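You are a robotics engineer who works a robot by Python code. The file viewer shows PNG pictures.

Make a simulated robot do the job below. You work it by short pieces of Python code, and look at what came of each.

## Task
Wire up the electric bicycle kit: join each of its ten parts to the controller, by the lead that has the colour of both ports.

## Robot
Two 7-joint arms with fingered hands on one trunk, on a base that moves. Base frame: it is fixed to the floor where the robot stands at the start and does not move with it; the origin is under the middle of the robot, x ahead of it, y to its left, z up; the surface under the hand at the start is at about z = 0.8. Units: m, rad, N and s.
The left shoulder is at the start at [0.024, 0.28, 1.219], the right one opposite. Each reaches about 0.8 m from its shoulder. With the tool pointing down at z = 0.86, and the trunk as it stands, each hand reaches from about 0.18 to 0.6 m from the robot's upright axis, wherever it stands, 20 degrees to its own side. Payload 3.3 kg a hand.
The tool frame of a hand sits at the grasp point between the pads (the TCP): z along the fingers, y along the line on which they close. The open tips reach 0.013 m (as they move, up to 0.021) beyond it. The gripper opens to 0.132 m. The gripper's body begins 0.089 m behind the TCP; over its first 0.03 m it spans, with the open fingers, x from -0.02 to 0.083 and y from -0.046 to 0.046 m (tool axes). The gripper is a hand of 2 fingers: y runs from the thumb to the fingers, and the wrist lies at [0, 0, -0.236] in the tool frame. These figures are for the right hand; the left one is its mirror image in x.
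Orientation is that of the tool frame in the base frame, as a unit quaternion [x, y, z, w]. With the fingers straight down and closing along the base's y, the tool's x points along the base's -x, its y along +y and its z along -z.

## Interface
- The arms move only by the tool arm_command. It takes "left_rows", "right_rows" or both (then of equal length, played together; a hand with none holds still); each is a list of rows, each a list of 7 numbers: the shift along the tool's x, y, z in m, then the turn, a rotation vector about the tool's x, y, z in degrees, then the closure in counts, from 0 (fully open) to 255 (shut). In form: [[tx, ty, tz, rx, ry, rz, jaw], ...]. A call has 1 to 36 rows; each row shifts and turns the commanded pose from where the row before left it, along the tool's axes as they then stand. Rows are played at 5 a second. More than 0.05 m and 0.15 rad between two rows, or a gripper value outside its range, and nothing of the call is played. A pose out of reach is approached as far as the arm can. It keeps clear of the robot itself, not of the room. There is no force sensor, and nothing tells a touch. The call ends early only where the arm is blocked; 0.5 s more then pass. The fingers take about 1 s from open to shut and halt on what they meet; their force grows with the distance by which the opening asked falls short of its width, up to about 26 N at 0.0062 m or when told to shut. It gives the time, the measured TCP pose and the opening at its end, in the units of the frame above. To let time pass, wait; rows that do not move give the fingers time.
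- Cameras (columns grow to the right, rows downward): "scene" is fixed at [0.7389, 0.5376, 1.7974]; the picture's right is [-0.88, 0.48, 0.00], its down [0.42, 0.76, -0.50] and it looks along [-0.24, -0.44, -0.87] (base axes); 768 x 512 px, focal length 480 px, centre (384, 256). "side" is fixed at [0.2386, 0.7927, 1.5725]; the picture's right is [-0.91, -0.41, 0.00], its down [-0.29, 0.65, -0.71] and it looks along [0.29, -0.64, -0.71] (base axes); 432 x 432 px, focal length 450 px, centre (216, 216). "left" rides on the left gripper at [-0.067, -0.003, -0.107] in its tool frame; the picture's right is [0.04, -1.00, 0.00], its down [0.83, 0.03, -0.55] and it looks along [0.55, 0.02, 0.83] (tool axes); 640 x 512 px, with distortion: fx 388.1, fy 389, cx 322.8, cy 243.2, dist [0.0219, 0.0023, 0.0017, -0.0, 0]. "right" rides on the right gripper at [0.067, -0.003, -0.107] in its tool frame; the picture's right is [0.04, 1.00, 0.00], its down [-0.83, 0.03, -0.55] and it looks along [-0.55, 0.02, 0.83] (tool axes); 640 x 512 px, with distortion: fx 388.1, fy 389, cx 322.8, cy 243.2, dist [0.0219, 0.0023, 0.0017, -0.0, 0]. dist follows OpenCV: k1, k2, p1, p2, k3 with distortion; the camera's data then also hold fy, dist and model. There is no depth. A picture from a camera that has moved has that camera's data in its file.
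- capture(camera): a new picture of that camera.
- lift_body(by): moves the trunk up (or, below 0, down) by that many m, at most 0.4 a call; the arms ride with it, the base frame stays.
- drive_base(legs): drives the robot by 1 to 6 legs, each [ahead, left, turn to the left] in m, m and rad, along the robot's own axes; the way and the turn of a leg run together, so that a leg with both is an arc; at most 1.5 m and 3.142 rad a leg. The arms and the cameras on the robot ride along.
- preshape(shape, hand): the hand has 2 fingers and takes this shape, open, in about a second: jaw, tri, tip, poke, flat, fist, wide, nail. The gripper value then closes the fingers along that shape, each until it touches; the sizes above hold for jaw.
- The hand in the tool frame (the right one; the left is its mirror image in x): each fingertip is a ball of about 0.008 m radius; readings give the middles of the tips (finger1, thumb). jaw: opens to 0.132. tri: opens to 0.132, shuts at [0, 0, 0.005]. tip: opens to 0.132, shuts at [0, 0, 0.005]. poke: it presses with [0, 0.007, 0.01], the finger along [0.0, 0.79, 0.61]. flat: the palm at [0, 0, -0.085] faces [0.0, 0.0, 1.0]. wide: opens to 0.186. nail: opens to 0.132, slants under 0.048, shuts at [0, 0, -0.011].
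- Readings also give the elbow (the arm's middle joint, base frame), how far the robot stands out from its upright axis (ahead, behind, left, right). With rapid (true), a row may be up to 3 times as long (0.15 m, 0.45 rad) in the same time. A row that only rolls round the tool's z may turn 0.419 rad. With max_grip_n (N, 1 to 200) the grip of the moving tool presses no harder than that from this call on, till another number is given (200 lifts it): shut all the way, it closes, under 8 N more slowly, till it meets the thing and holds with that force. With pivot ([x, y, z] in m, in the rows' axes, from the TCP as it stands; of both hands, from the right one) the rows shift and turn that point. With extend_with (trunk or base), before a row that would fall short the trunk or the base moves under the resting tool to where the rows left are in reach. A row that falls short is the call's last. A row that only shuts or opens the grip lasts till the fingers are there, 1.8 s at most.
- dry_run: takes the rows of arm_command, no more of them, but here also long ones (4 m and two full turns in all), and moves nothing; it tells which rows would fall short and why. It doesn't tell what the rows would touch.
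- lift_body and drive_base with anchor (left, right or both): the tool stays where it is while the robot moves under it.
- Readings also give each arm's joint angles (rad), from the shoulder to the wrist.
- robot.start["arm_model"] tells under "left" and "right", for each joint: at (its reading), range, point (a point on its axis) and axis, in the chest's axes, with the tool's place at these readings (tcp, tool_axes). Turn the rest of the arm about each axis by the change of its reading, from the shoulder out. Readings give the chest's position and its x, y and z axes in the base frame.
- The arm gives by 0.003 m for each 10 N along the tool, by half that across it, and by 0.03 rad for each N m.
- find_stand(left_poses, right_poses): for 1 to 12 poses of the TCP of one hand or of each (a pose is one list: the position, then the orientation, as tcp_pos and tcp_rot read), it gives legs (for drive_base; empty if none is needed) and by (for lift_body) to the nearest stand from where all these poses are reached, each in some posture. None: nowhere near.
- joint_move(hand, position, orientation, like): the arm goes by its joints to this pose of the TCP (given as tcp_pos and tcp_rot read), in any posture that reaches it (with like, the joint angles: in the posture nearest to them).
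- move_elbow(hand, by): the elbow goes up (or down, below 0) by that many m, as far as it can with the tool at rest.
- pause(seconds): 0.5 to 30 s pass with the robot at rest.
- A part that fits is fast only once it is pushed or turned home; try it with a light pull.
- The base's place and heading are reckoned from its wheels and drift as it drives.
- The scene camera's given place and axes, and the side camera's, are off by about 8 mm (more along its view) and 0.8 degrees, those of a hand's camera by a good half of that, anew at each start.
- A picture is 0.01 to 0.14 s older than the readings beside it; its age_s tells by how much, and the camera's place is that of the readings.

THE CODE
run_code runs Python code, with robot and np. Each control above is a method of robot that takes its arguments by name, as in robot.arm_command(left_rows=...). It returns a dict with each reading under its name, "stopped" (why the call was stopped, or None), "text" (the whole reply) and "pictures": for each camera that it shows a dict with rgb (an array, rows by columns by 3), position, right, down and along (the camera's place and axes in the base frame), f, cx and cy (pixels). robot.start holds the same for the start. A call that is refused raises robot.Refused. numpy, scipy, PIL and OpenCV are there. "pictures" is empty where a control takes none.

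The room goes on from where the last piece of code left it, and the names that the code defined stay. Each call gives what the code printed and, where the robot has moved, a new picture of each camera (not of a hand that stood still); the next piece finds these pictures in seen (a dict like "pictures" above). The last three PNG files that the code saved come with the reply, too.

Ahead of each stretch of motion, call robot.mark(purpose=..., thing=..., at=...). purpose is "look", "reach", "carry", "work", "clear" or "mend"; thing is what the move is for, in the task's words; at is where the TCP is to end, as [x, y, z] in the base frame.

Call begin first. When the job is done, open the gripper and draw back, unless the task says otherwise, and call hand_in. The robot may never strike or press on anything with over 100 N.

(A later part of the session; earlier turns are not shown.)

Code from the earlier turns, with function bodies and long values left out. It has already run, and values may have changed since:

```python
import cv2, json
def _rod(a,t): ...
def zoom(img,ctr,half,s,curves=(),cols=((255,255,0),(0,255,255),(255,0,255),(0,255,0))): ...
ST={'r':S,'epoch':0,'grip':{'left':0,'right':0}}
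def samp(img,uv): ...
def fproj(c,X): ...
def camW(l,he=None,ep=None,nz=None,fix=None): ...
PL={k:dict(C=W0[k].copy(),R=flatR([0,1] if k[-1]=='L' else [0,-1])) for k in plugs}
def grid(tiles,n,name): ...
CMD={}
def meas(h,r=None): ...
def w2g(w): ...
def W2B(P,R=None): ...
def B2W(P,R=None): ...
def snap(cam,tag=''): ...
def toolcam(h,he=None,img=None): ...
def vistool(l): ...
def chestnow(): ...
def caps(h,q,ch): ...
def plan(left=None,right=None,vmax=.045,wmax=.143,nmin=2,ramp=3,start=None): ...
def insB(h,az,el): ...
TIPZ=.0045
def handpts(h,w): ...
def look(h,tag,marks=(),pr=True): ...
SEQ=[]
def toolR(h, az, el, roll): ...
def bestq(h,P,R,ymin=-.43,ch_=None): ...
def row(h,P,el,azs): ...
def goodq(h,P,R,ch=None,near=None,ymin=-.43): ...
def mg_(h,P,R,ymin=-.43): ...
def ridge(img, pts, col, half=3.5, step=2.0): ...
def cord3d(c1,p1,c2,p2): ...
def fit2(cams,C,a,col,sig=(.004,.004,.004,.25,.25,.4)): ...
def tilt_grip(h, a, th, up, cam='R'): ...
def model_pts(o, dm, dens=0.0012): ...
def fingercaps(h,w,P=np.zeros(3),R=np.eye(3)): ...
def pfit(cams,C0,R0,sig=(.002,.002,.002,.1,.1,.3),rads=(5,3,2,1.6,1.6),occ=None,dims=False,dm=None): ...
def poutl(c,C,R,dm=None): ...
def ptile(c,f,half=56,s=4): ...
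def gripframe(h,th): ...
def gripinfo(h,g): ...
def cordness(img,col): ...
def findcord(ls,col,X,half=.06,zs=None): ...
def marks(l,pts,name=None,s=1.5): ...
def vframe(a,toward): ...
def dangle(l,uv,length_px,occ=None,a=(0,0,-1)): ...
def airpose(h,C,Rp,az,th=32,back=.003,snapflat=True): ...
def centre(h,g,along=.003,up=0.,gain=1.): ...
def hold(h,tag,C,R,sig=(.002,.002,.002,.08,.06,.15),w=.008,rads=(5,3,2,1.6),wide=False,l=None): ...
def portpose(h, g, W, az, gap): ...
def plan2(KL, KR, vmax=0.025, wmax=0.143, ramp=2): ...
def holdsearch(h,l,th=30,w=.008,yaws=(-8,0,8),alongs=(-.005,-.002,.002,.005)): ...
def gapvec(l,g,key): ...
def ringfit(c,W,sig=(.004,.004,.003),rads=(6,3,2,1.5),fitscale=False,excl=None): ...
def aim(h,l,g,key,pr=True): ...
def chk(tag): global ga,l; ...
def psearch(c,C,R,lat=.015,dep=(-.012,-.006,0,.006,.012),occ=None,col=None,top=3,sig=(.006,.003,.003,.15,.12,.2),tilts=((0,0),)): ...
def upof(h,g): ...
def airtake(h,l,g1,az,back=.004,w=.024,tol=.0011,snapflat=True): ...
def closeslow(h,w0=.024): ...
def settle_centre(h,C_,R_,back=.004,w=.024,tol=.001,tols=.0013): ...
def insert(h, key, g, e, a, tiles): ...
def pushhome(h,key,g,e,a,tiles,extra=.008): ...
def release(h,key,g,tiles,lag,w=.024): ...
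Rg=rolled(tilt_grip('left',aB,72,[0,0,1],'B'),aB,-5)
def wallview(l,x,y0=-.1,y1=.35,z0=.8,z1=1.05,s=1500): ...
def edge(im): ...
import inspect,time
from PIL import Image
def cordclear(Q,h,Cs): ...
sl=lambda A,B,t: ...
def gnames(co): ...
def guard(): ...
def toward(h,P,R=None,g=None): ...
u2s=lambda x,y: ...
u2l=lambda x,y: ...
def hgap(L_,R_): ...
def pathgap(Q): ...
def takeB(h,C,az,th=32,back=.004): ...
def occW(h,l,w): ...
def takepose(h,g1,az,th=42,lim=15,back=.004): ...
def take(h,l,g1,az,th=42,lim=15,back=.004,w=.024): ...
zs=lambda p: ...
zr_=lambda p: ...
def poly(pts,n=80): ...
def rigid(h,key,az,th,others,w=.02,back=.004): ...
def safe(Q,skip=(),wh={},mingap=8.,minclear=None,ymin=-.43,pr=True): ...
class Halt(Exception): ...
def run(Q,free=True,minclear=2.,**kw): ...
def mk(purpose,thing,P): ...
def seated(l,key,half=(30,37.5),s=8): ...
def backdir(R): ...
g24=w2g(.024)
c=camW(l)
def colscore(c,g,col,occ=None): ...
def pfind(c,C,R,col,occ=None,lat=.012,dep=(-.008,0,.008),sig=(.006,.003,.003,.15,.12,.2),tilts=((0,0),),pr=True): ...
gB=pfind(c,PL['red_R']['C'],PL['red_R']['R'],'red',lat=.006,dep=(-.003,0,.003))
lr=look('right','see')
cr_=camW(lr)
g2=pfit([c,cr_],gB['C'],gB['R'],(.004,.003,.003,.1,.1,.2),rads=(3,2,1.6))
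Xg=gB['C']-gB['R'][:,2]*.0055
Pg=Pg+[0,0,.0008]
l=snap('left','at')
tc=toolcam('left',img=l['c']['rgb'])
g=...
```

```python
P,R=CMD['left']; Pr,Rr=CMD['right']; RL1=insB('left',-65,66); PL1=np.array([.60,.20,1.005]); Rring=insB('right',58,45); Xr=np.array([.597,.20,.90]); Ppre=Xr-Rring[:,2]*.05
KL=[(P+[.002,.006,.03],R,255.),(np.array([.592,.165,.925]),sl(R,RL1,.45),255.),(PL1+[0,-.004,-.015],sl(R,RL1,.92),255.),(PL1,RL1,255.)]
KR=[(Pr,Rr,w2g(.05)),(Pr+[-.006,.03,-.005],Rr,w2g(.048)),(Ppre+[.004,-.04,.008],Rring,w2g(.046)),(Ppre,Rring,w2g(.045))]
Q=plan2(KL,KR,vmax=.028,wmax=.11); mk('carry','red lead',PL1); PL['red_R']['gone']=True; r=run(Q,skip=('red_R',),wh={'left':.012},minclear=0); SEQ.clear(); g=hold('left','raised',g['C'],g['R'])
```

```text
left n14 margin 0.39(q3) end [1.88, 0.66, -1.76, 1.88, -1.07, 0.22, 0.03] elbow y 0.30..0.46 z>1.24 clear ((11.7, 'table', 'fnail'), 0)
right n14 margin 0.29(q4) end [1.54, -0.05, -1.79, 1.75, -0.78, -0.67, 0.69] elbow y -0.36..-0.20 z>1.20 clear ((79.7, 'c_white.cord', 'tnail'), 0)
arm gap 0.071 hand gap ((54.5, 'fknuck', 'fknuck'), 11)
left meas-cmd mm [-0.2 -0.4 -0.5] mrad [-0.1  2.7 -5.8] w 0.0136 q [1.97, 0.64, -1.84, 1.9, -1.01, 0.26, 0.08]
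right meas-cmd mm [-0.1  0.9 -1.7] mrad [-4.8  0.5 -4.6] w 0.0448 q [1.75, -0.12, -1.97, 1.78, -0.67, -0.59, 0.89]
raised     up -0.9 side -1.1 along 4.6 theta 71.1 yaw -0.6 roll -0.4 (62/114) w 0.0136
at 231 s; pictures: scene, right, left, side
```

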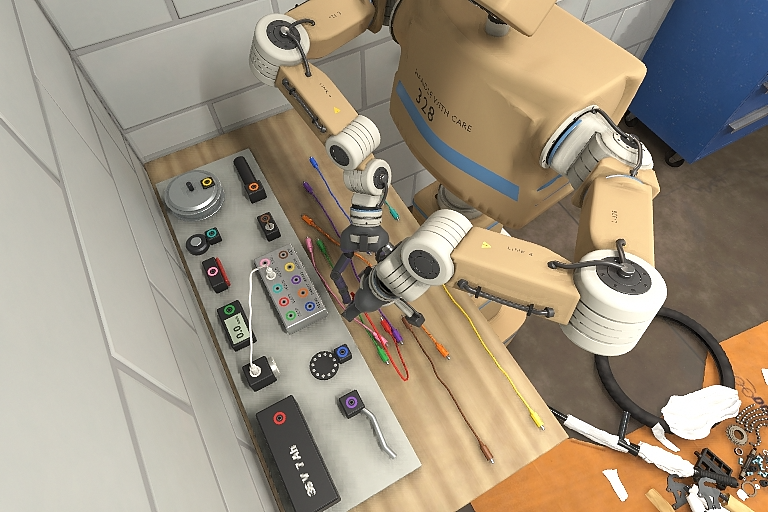

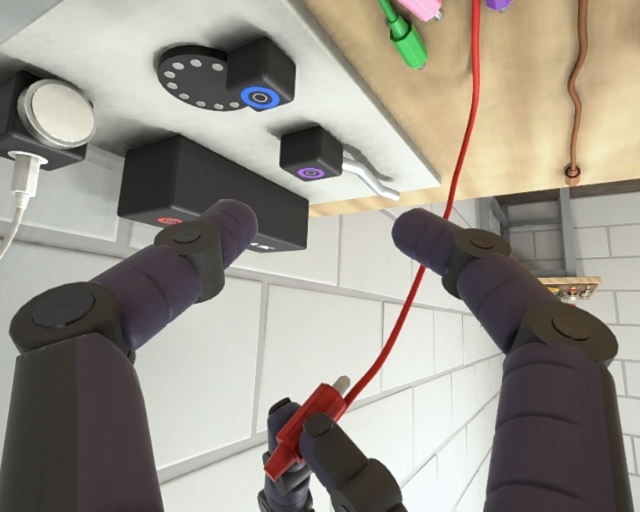

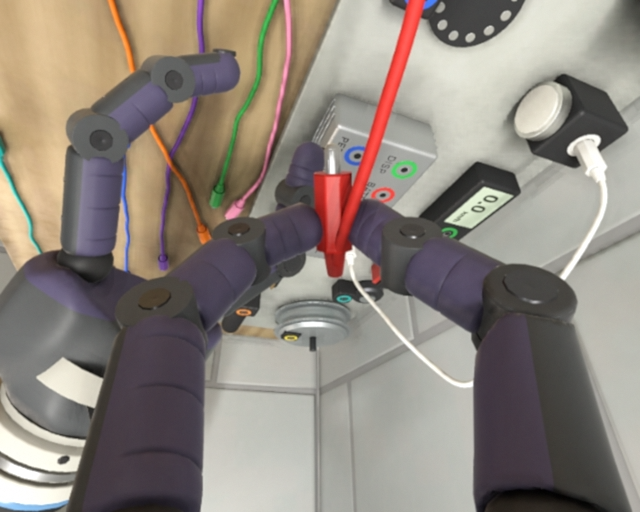

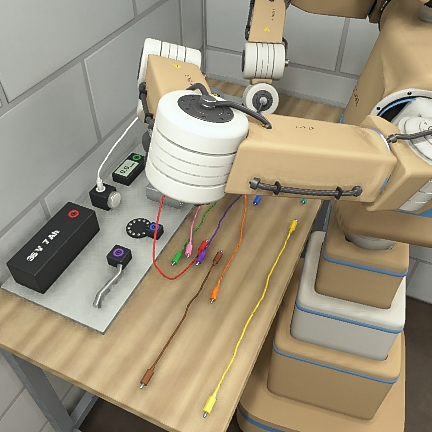

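```python
from scipy.ndimage import distance_transform_edt,map_coordinates
def cordmap(c,col):
    m=cordness(c['rgb'],col).astype(np.float32); big=c['rgb'].shape[1]==640
    if not big: m=cv2.resize(m,None,fx=3,fy=3,interpolation=cv2.INTER_CUBIC)
    b=m>(.3 if big else .18); b=cv2.morphologyEx(b.astype(np.uint8),cv2.MORPH_OPEN,np.ones((2,2),np.uint8))>0
    sd=distance_transform_edt(~b)-distance_transform_edt(b); k=1 if big else 3
    return cv2.GaussianBlur(sd.astype(np.float32),(0,0),1.)/k,k
def handocc(hs=('left','right')):
    o=[]
    for h in hs:
        P,R=B2W(*meas(h)); hp,nm=handpts(h,ST['r'][h+'_width']); o.append(np.c_[P+hp[:,:3]@R.T,hp[:,3]][[not n.endswith('nail') and n!='cam' for n in nm]])
        for a,b,r_ in caps(h,np.array(ST['r'][h+'_joint angles']),chestnow())[:2]: o.append(np.c_[[B2W(a+(b-a)*t) for t in np.linspace(0,1,6)],[r_]*6])
    return np.vstack(o)
def trace(ls_,col,X0,t0,L,step=.008,beam=60,bend=.45,first=1.2):
    cs=[camW(l) for l in ls_]; ms=[cordmap(c,col) for c in cs]; oc=handocc(); rng=np.random.default_rng(0)
    def cost(X):
        tot=np.zeros(len(X))
        for c,(m,k) in zip(cs,ms):
            u=fproj(c,X); dep=(X-c['position'])@c['along']; H,W_=c['rgb'].shape[:2]; ok=(u[:,0]>1)&(u[:,0]<W_-2)&(u[:,1]>1)&(u[:,1]<H-2)&(dep>.03)
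            d=map_coordinates(m,[(u[:,1]+.5)*k-.5,(u[:,0]+.5)*k-.5],order=1,mode='nearest')*dep/c['f']; d=np.maximum(d+.0015,0)
            v=X-c['position']; Ln=np.linalg.norm(v,axis=1); v/=Ln[:,None]; q=oc[:,:3]-c['position']; al=v@q.T; hid=((np.sqrt(np.maximum((q**2).sum(1)-al**2,0))<oc[:,3]+.001)&(al<Ln[:,None])&(al>oc[:,3])).any(1)
            e=1-np.exp(-.5*(d/.003)**2)+np.minimum(d/.03,.5); tot+=np.where(ok,np.where(hid,np.minimum(e,.35),e),.35)
        return tot+np.maximum(.8012-X[:,2],0)*500
    paths=np.array([[X0]],float); T=np.array([t0],float); T/=np.linalg.norm(T); Cc=np.zeros(1)
    for i in range(int(L/step)):
        m=400 if i==0 else 50; sg=first if i==0 else bend; D=T[:,None]+rng.normal(size=(len(T),m,3))*sg*rng.uniform(.15,1,(len(T),m,1)); D/=np.linalg.norm(D,axis=2,keepdims=True)
        X=paths[:,-1,None]+D*step; ang=np.arccos(np.clip((D*T[:,None]).sum(2),-1,1)); c=Cc[:,None]+cost(X.reshape(-1,3)).reshape(len(T),m)+(ang/sg)**2*.35
        o=np.argsort(c.ravel()); Xf=X.reshape(-1,3); keep=[]; seen_=set()
        for j in o:
            key=tuple(np.round(Xf[j]/.0022).astype(int))
            if key not in seen_: seen_.add(key); keep.append(j)
            if len(keep)>=beam: break
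        keep=np.array(keep); paths=np.concatenate([paths[keep//m],Xf[keep][:,None]],1); T=D.reshape(-1,3)[keep]; Cc=c.ravel()[keep]
    p=paths[0]; p[1:-1]=(p[:-2]+2*p[1:-1]+p[2:])/4; return p
def showpts(ls_,pts,name='/tmp/a.png',n=400):
    t=[]
    for l in ls_:
        c=camW(l); u=fproj(c,pts); H,W_=c['rgb'].shape[:2]; uu=np.clip(u,[0,0],[W_,H]); ctr=(uu.min(0)+uu.max(0))/2; hf=float(np.clip(np.ptp(uu,axis=0).max()/2*1.25,40,300)); z=zoom(c['rgb'],ctr,hf,n/2/hf)
        for p in u: cv2.circle(z,tuple(int(x) for x in np.clip((p-ctr+hf)*n/2/hf,-999,2999)),2,(0,255,255),-1)
        t.append(cv2.resize(z,(n,n)))
    grid(t,len(t),name)
def views(): return [snap('scene'),snap('side'),look('left','v',pr=False),look('right','v',pr=False)]
V=views(); P,R=vistool(V[2]); X0=P+R@(g['C']-g['R'][:,2]*.021); t0=time.time(); CR=trace(V,'red',X0,R@g['R'][:,2],.37); print(time.time()-t0); print(np.round(CR[::4],3)); showpts(V,CR)
```

```text
3.432636260986328
[[0.607 0.187 1.01 ]
 [0.604 0.216 0.996]
 [0.597 0.245 0.989]
 [0.596 0.271 0.97 ]
 [0.591 0.293 0.948]
 [0.59  0.315 0.925]
 [0.584 0.33  0.897]
 [0.575 0.337 0.868]
 [0.564 0.331 0.839]
 [0.554 0.314 0.814]
 [0.549 0.285 0.803]
 [0.542 0.254 0.804]]
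at 231 s; pictures: a.png
```

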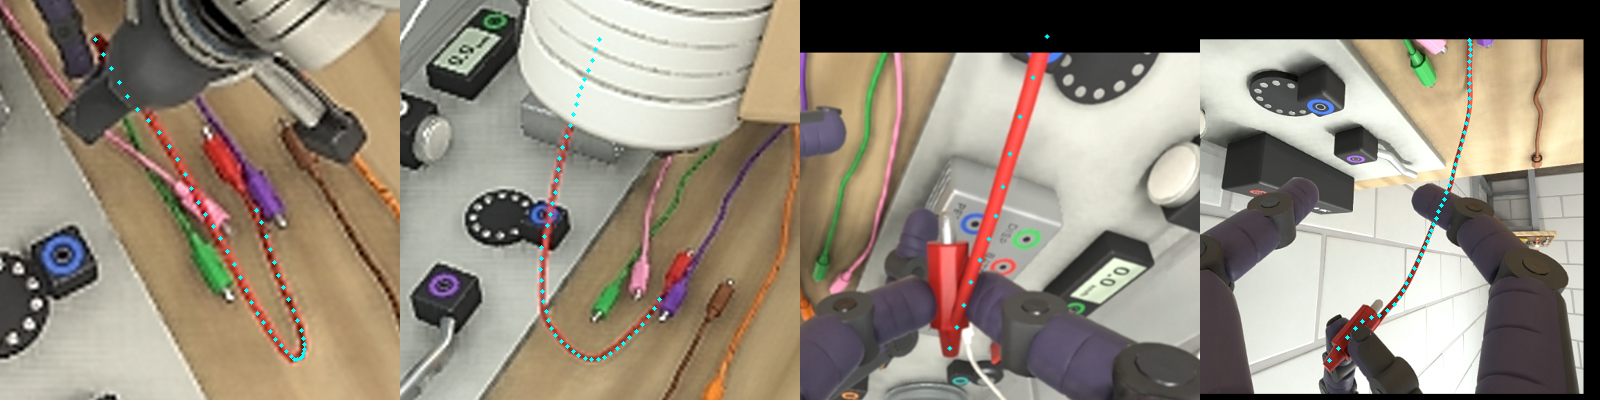

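```python
P,R=CMD['left']; Pr,Rr=CMD['right']; RL2=insB('left',-58,28); PL2=np.array([.625,.16,1.145]); Rring=insB('right',60,36); Xr=np.array([.612,.185,1.045]); Ppre=Xr-Rring[:,2]*.06
KL=[(np.array([.615,.18,1.085]),sl(R,RL2,.5),255.),(PL2,RL2,255.)]; KR=[(Ppre+[-.004,-.005,-.085],sl(Rr,Rring,.5),w2g(.045)),(Ppre,Rring,w2g(.045))]
Q=plan2(KL,KR,vmax=.025,wmax=.1); mk('carry','red lead',PL2); r=run(Q,skip=('red_R',),wh={'left':.012}); time.sleep(.5)
SEQ.clear(); g=hold('left','raised',g['C'],g['R']); V=views(); P,R=vistool(V[2]); X0=P+R@(g['C']-g['R'][:,2]*.021); CR=trace(V,'red',X0,R@g['R'][:,2],.36); print(np.round(CR[::4],3)); showpts(V,CR)
```

```text
left n9 margin 0.42(q4) end [1.77, 0.99, -1.48, 2.09, -0.63, 0.15, 0.15] elbow y 0.47..0.53 z>1.25 clear ((163.2, 'pedal', 'tnail'), 0)
right n9 margin 0.32(q2) end [1.9, 0.15, -1.65, 2.04, -0.86, -0.53, 0.91] elbow y -0.25..-0.19 z>1.25 clear ((87.7, 'ctrl', 'tnail'), 0)
arm gap 0.078 hand gap ((45.0, 'fnail', 'tknuck'), 8)
left meas-cmd mm [-1.2  0.1 -1.7] mrad [ 0.7 -4.2 -1.3] w 0.0136 q [1.86, 1.0, -1.61, 2.12, -0.56, 0.14, 0.17]
right meas-cmd mm [1.9 0.  0. ] mrad [-2.2 -0.6 -0.3] w 0.0448 q [2.04, 0.12, -1.8, 2.06, -0.72, -0.51, 0.98]
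raised     up -2.2 side -1.3 along 4.2 theta 74.5 yaw -0.6 roll 1.6 (82/110) w 0.0136
[[0.63  0.153 1.157]
 [0.623 0.168 1.131]
 [0.625 0.185 1.104]
 [0.625 0.195 1.074]
 [0.626 0.205 1.044]
 [0.626 0.211 1.012]
 [0.63  0.219 0.982]
 [0.632 0.225 0.95 ]
 [0.627 0.228 0.919]
 [0.622 0.226 0.888]
 [0.618 0.216 0.858]
 [0.616 0.2   0.83 ]]
at 233 s; pictures: scene, right, left, side, a.png
```

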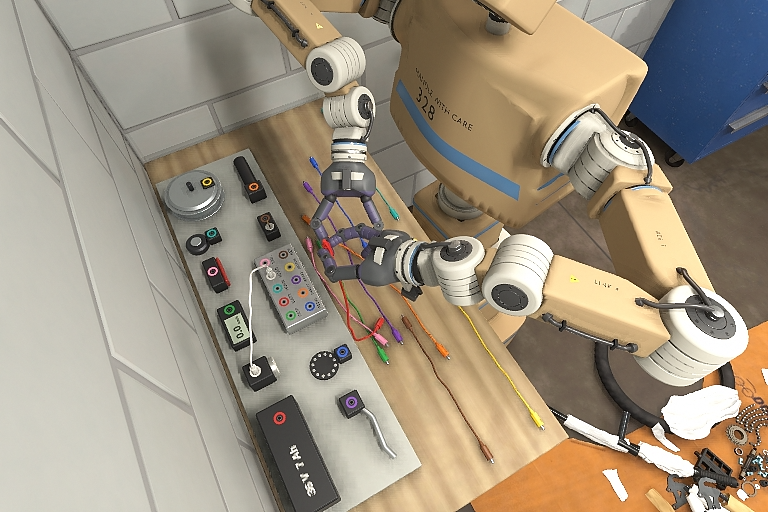

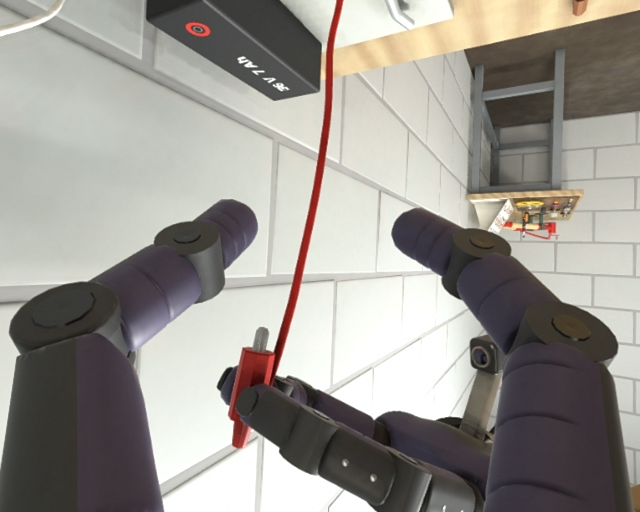

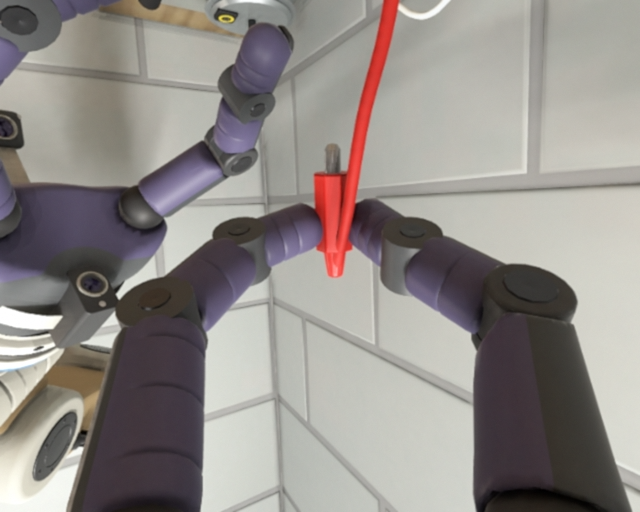

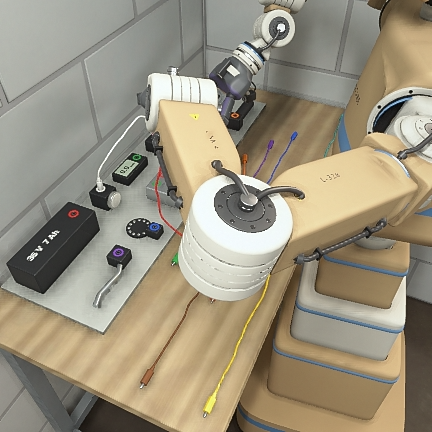

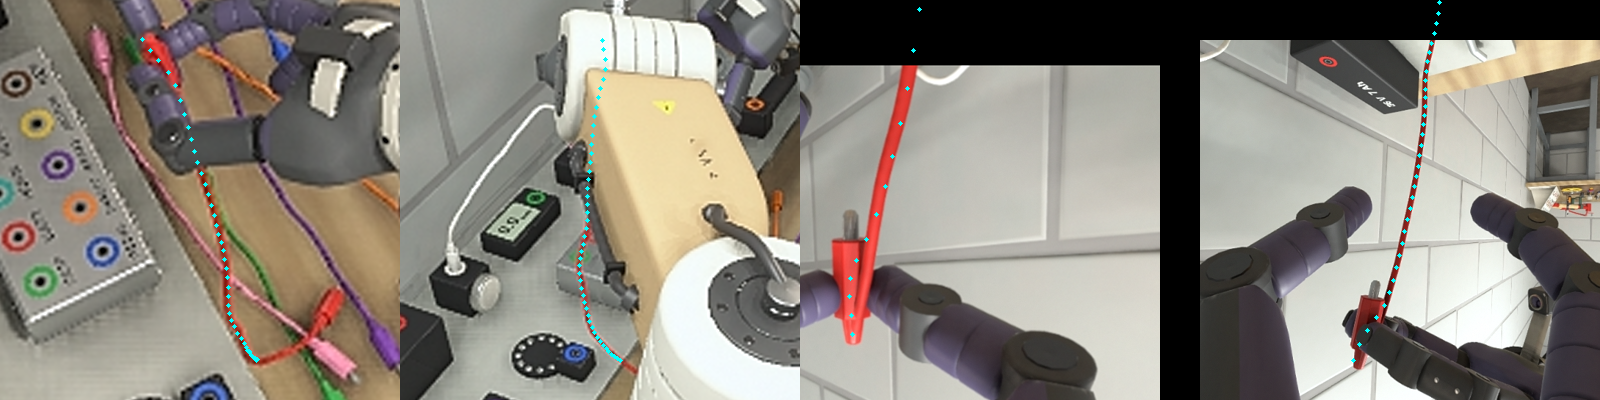

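```python
def ringin(h,CR,s,past=.02,w=.045):
    # tool pose whose finger plane meets the traced cord at arc length s, 'past' behind the TCP
    d=np.r_[0,np.cumsum(np.linalg.norm(np.diff(CR,axis=0),axis=1))]; X=W2B([np.interp(s,d,CR[:,i]) for i in range(3)]); R=CMD[h][1]; return X+R[:,2]*past,R,X
Pin,Rr,Xc=ringin('right',CR,.125); Pr=CMD['right'][0]; print(np.round(Xc,3),np.round(Rr.T@(Pin-Pr),3))
Q=plan(right=[(Pin-Rr[:,2]*.045,Rr,w2g(.045)),(Pin,Rr,w2g(.042))],vmax=.022,ramp=1); cordclear(Q,'right',poly(CR)); Q['right'].append((Pin,Rr,255.))
mk('reach','red lead',Pin); r=run(Q,free=False,wh={'left':.012})
```

```text
[0.626 0.204 1.046] [-0.015 -0.002  0.098]
right cord clearance (21.3, 4, 'fball') end (23.4, 5, 'fball')
right n7 margin 0.34(q2) end [1.76, -0.06, -1.77, 1.59, -0.62, -0.45, 0.62] elbow y -0.24..-0.19 z>1.26 clear ((182.0, 'ctrl', 'cam'), 5)
arm gap 0.042 hand gap ((14.3, 'fknuck', 'wrist'), 5)
right meas-cmd mm [ 1.3  0.4 -1.5] mrad [-1.7 -0.4 -0.2] w 0.0 q [1.86, -0.09, -1.89, 1.62, -0.55, -0.43, 0.73]
at 237 s; pictures: scene, right, side
```

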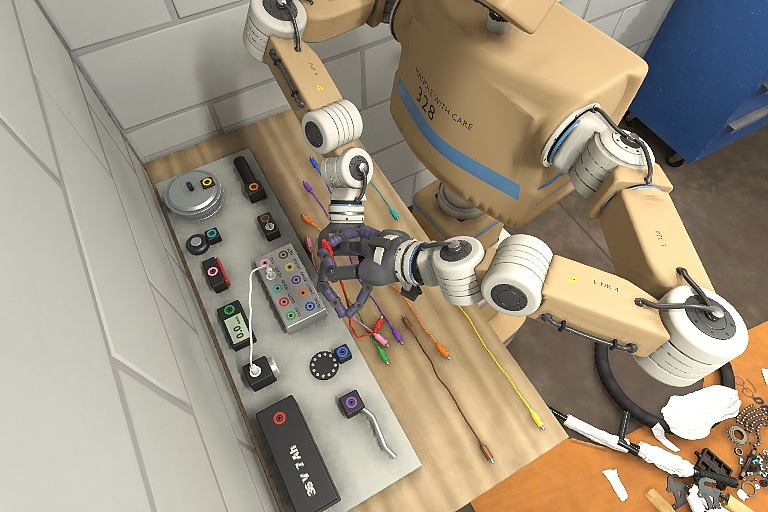

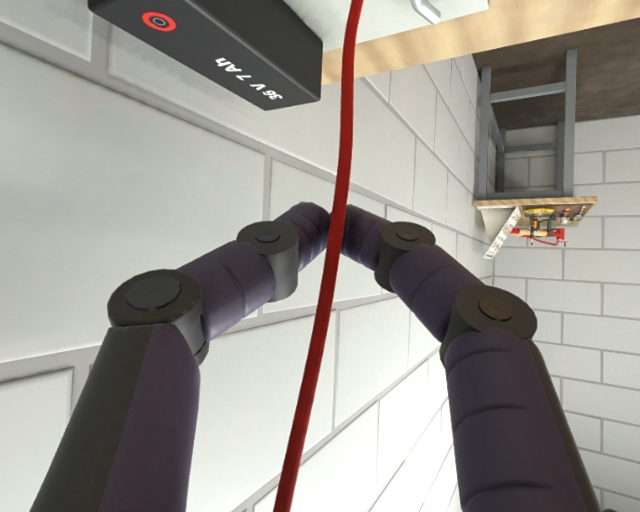

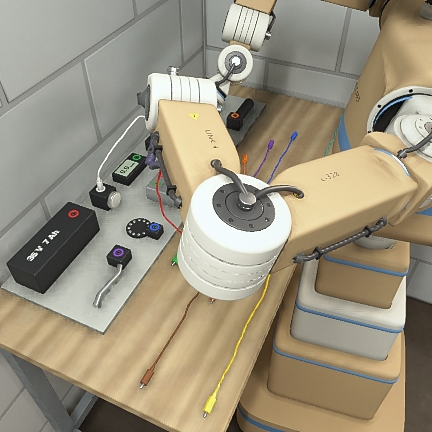

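```python
def rotto(a,b,f=1.):
    a=np.array(a,float)/np.linalg.norm(a); b=np.array(b,float)/np.linalg.norm(b); ax=np.cross(a,b); return _rod(ax/(np.linalg.norm(ax)+1e-12),f*np.arccos(np.clip(a@b,-1,1)))
hdir=lambda az:np.array([np.cos(np.radians(az)),np.sin(np.radians(az)),0])
P,R=CMD['left']; Pr,Rr=CMD['right']; Pr2=Pr+[.004,-.012,.075]; Vp=Pr2-Rr[:,2]*.006; rel=Vp+hdir(60)*.118+[0,0,.035]
R2=rotto(R@g['R'][:,2],Vp-rel,.45)@R; P2=rel-R2@(g['C']-g['R'][:,2]*.021); print(np.round(P2,3))
KL=[(P+[.018,.05,.008],sl(R,R2,.2),255.),((P+P2*3)/4+[0,0,.008],sl(R,R2,.7),255.),(P2,R2,255.)]; KR=[(Pr+[0,-.002,.006],Rr,255.),(Pr+(Pr2-Pr)*.55,Rr,255.),(Pr2,Rr,255.)]
Q=plan2(KL,KR,vmax=.022,wmax=.1); mk('carry','red lead',P2); r=run(Q,wh={'left':.012})
```

```text
[0.684 0.303 1.134]
left n10 margin 0.43(q4) end [1.37, 1.12, -1.36, 1.52, -0.31, 0.79, 0.26] elbow y 0.53..0.55 z>1.19 clear ((181.4, 'wall', 'tmid'), 9)
right n10 margin 0.32(q2) end [1.87, -0.01, -1.6, 1.62, -0.81, -0.35, 0.68] elbow y -0.21..-0.19 z>1.28 clear ((182.1, 'ctrl', 'cam'), 0)
arm gap 0.048 hand gap ((22.2, 'fknuck', 'wrist'), 0)
left meas-cmd mm [-0.9 -1.3  0. ] mrad [-2.4  0.8  3.2] w 0.0133 q [1.46, 1.15, -1.52, 1.56, -0.19, 0.77, 0.33]
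right meas-cmd mm [ 1.3  0.8 -1.4] mrad [-1.7 -0.4 -0.2] w 0.0 q [2.02, -0.02, -1.78, 1.65, -0.67, -0.29, 0.82]
at 239 s; pictures: scene, right, left, side
```

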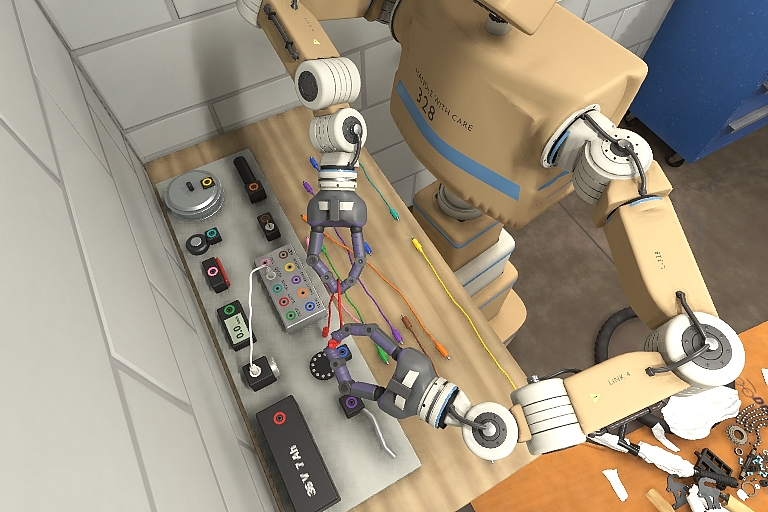

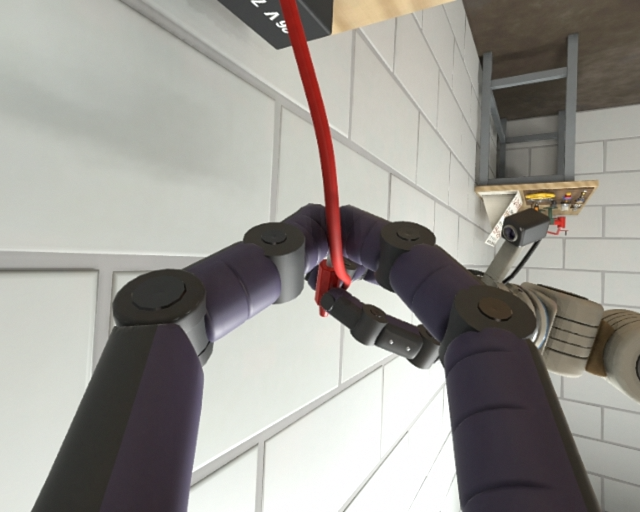

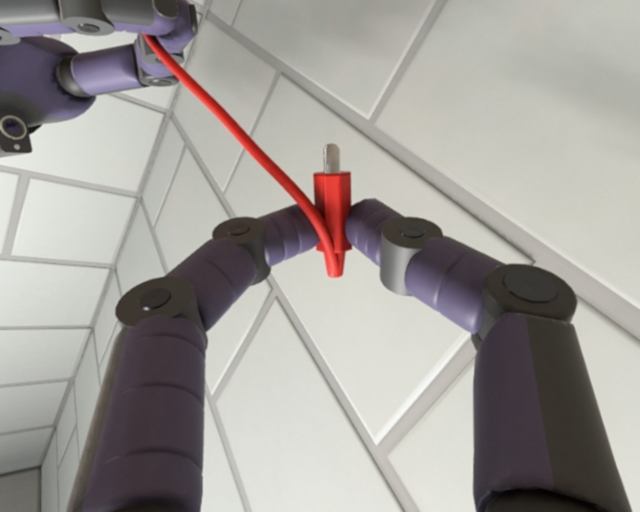

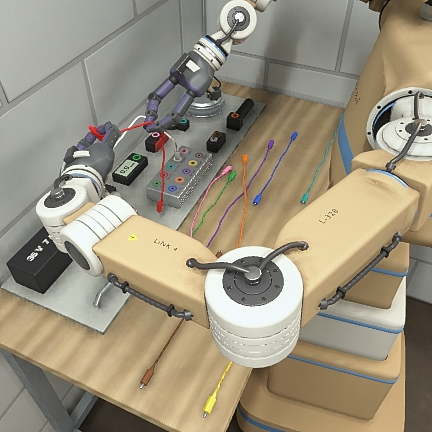

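```python
time.sleep(.5); V=views(); Pr,Rr=B2W(*meas('right')); Vp=Pr-Rr[:,2]*.008
CA=trace(V,'red',Vp+[-.003,-.005,0],[-.1,-.2,-1],.29,first=.6); print(np.round(Vp,3),np.round(CA[::4],3)); showpts(V,CA)
```

```text
[0.636 0.202 1.113] [[0.633 0.197 1.113]
 [0.627 0.193 1.082]
 [0.629 0.185 1.051]
 [0.627 0.179 1.02 ]
 [0.626 0.176 0.988]
 [0.628 0.171 0.956]
 [0.629 0.166 0.925]
 [0.629 0.166 0.893]
 [0.628 0.165 0.861]
 [0.626 0.164 0.829]]
at 242 s; pictures: a.png
```

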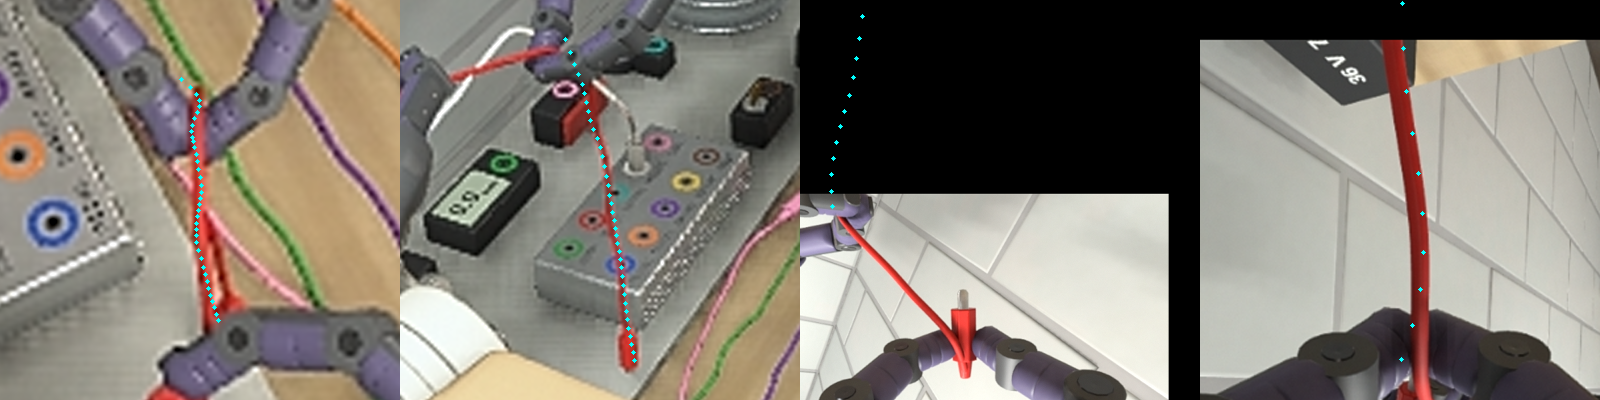

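```python
P,R=CMD['left']; Pr,Rr=CMD['right']; Pr2=Pr+[.022,.004,.075]; Vp=Pr2-Rr[:,2]*.006; rel=Vp+hdir(60)*.098+[0,0,-.035]
R2=rotto(R@g['R'][:,2],Vp-rel,.3)@R; P2=rel-R2@(g['C']-g['R'][:,2]*.021); print(np.round(P2,3))
Q=plan(left=[(P2,R2,255.)],right=[(Pr2,Rr,255.)],vmax=.02,wmax=.1,ramp=2); Q['left'].append((P2,R2,w2g(.045))); Q['right'].append((Pr2,Rr,255.))
mk('clear','red lead',P2); r=run(Q,wh={'left':.012}); PL['red_L']['gone']=True
```

```text
[0.694 0.285 1.143]
left n7 margin 0.97(q4) end [1.14, 1.08, -1.22, 1.55, -0.07, 0.74, 0.67] elbow y 0.54..0.55 z>1.16 clear ((166.3, 'wall', 'tnail'), 6)
right n7 margin 0.37(q2) end [2.07, -0.03, -1.62, 1.44, -0.81, -0.1, 0.71] elbow y -0.21..-0.20 z>1.33 clear ((199.1, 'wall', 'tmid'), 5)
arm gap 0.163 hand gap ((43.1, 'fnail', 'fnail'), 6)
left meas-cmd mm [2.2 0.2 0.5] mrad [0.5 1.2 0.9] w 0.0452 q [1.24, 1.1, -1.39, 1.57, 0.06, 0.73, 0.74]
right meas-cmd mm [0.5 0.7 1. ] mrad [-1.3 -0.3 -0.2] w 0.0 q [2.15, -0.03, -1.71, 1.48, -0.73, -0.06, 0.79]
at 244 s; pictures: scene, right, left, side
```

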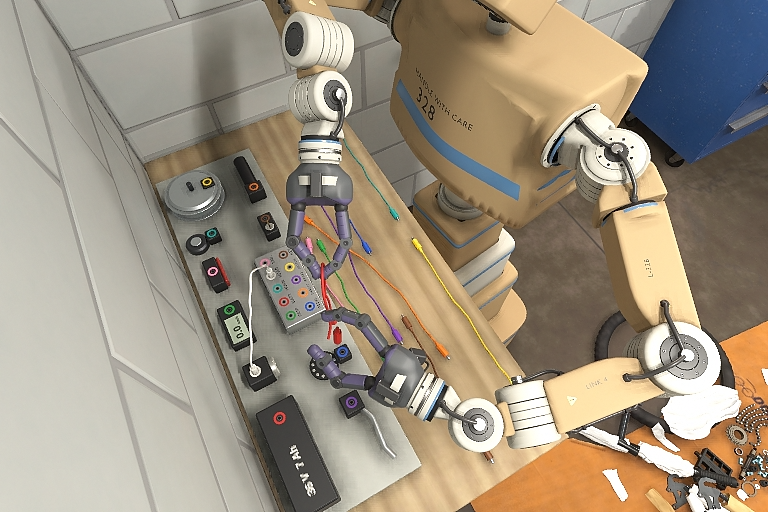

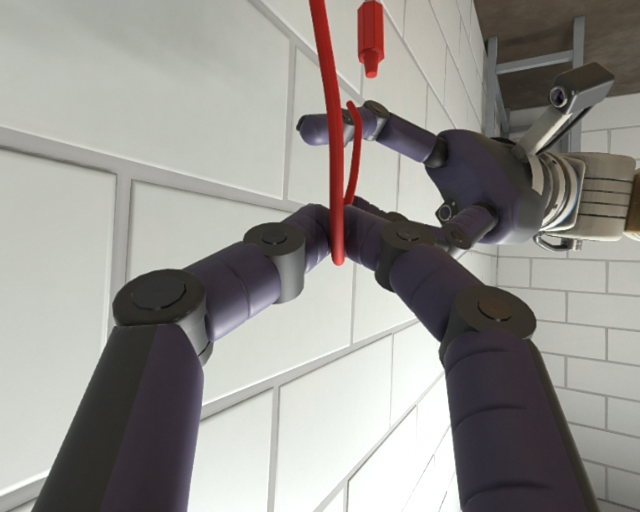

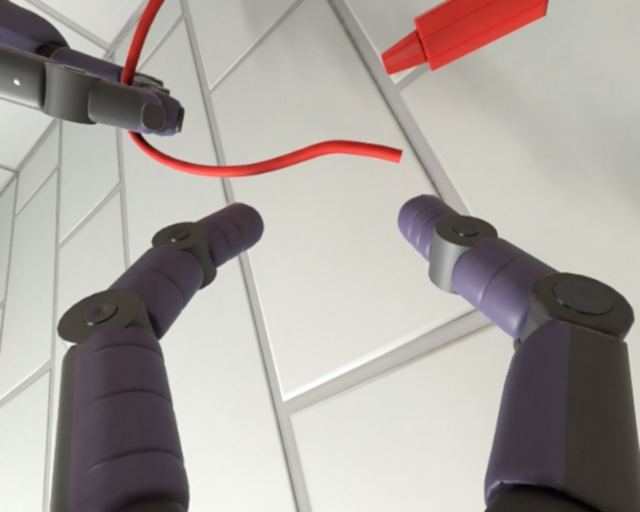

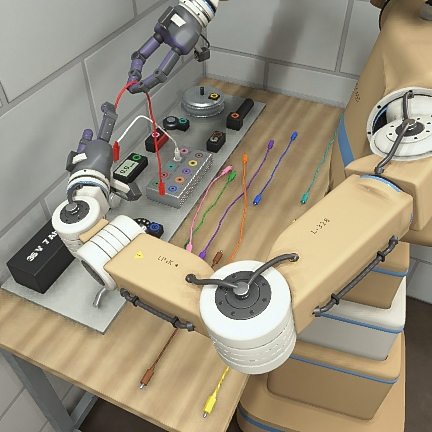

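```python
time.sleep(1.); V=views(); Image.fromarray(np.vstack([np.hstack([V[2]['c']['rgb'],V[3]['c']['rgb']]),np.hstack([zoom(V[0]['c']['rgb'],(335,330),(80,64),4),zoom(V[1]['c']['rgb'],(145,150),(106.7,85.4),3)])])).save('/tmp/a.png')
```

```text
at 246 s; pictures: a.png
```

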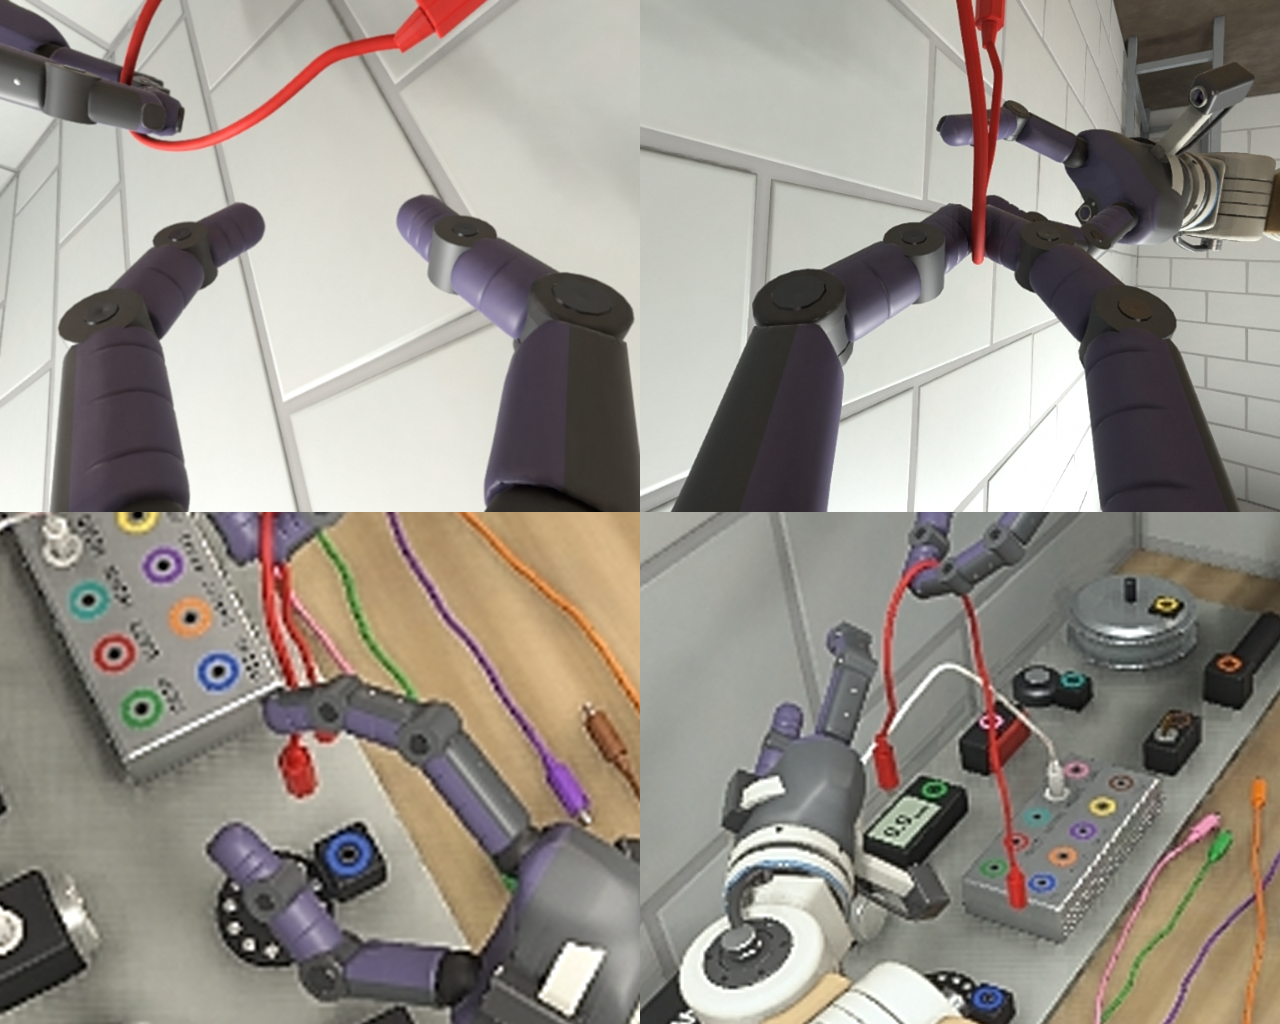

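```python
def findhang(ls_,col,X,z0,z1,hf=.06):
    cs=[camW(l) for l in ls_]; ms=[cordmap(c,col) for c in cs]; oc=handocc()
    def score(X):
        tot=np.zeros(len(X)); nv=np.zeros(len(X))
        for c,(m,k) in zip(cs,ms):
            H,W_=c['rgb'].shape[:2]; dep=(X-c['position'])@c['along']; s=0
            for dz in(-.008,0,.008):
                u=fproj(c,X+[0,0,dz]); s=s+np.clip(-map_coordinates(m,[(u[:,1]+.5)*k-.5,(u[:,0]+.5)*k-.5],order=1,mode='nearest')*dep/c['f'],-.006,.007)/3
            u=fproj(c,X); ok=(u[:,0]>1)&(u[:,0]<W_-2)&(u[:,1]>1)&(u[:,1]<H-2)&(dep>.03)
            v=X-c['position']; Ln=np.linalg.norm(v,axis=1); v/=Ln[:,None]; q=oc[:,:3]-c['position']; al=v@q.T; hid=((np.sqrt(np.maximum((q**2).sum(1)-al**2,0))<oc[:,3]+.002)&(al<Ln[:,None])&(al>oc[:,3])).any(1)
            tot+=np.where(ok,np.where(hid,np.maximum(s,0),s),0); nv+=ok&(s>.002)
        return tot,nv
    gx=np.arange(-hf,hf,.004); Gd=np.stack(np.meshgrid(X[0]+gx,X[1]+gx,np.arange(z0,z1,.004)),-1).reshape(-1,3); s,nv=score(Gd); b=Gd[s.argmax()]
    gx=np.arange(-.005,.0051,.001); Gd=b+np.stack(np.meshgrid(gx,gx,gx*1.6),-1).reshape(-1,3); s,nv=score(Gd); i=s.argmax(); print(col,'hangs at',np.round(Gd[i],3),'score %.1f views %d'%(s[i]*1e3,nv[i])); return Gd[i]
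Pr,Rr=B2W(*meas('right')); A=findhang(V,'red',Pr,.86,.96); B=findhang(V,'red',Pr+[.02,.04,0],1.0,1.12); print(np.round(A-Pr,3),np.round(B-Pr,3)); showpts(V,np.array([A,B]))
```

```text
red hangs at [0.664 0.146 0.882] score 7.0 views 1
red hangs at [0.677 0.257 1.08 ] score 20.8 views 4
[ 0.003 -0.065 -0.303] [ 0.016  0.046 -0.105]
at 246 s; pictures: a.png
```

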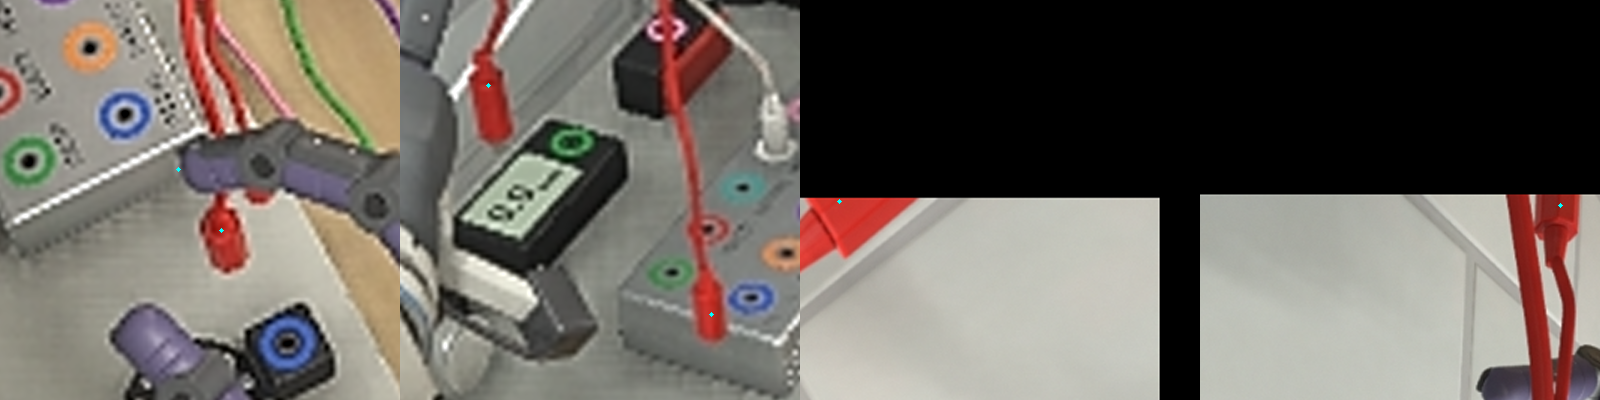

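```python
P,R=CMD['left']; Pr,Rr=CMD['right']; Pr2=np.array([.72,.232,1.185]); A=Pr2+[-.010,-.037,-.276]; Pa,Ra=takeB('left',A,-35,42); Phv=Pa-hdir(-35)*.042+[0,0,.006]
KL=[(P-R[:,2]*.05,sl(R,Ra,.1),w2g(.04)),(np.array([.645,.30,1.07]),sl(R,Ra,.5),w2g(.03)),(Phv+[-.022,.03,.05],sl(R,Ra,.9),w2g(.024)),(Phv,Ra,w2g(.024))]
KR=[(Pr+[.008,0,0],Rr,255.),(Pr+(Pr2-Pr)*.6,Rr,255.),(Pr2,Rr,255.),(Pr2,Rr,255.)]
Q=plan2(KL,KR,vmax=.035); mk('reach','red lead',Pa); r=run(Q); time.sleep(.8)
l=look('left','dangle'); c=camW(l); g1=pfind(c,A,vframe([0,0,-1.],[1,0,0]),'red',occ=occW('left',l,.024),lat=.025,dep=(-.02,-.01,0,.01,.02)); print(takepose('left',g1,-35)[3]); ls=snap('scene'); grid([ptile(c,g1,50,4),ptile(camW(ls),g1,25,8)],2,'/tmp/a.png')
```

```text
left n12 margin 0.53(q4) end [1.37, 0.8, -1.55, 1.87, -0.74, -0.35, 0.11] elbow y 0.50..0.56 z>1.17 clear ((71.5, 'pedal', 'fnail'), 11)
right n12 margin 0.24(q2) end [2.02, -0.16, -1.67, 1.03, -0.75, 0.09, 0.5] elbow y -0.20..-0.17 z>1.34 clear ((139.2, 'wall', 'tmid'), 9)
arm gap 0.125 hand gap ((51.9, 'fnail', 'fnail'), 0)
left meas-cmd mm [ 0.5 -0.7 -1.4] mrad [-2.9 -3.7  3.2] w 0.0222 q [1.52, 0.8, -1.78, 1.91, -0.62, -0.33, 0.18]
right meas-cmd mm [ 0.3  1.1 -0.4] mrad [-2.8  0.8  1.9] w 0.0 q [2.09, -0.16, -1.78, 1.08, -0.66, 0.13, 0.61]
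left marks ['c_brown', 'c_yellow', 'c_purple', 'c_orange', 'c_blue', 'c_teal', 'c_red', 'c_green', 'p_red'] [] err 0.26 nz [-0.6  0.2  1.2 -0.5 -0.4  0.3]
red C [0.699  0.2016 0.9183] axis [-0.04  0.   -1.  ] 103/148 col 1.00
5.482795064336358
at 251 s; pictures: scene, right, left, side, a.png
```

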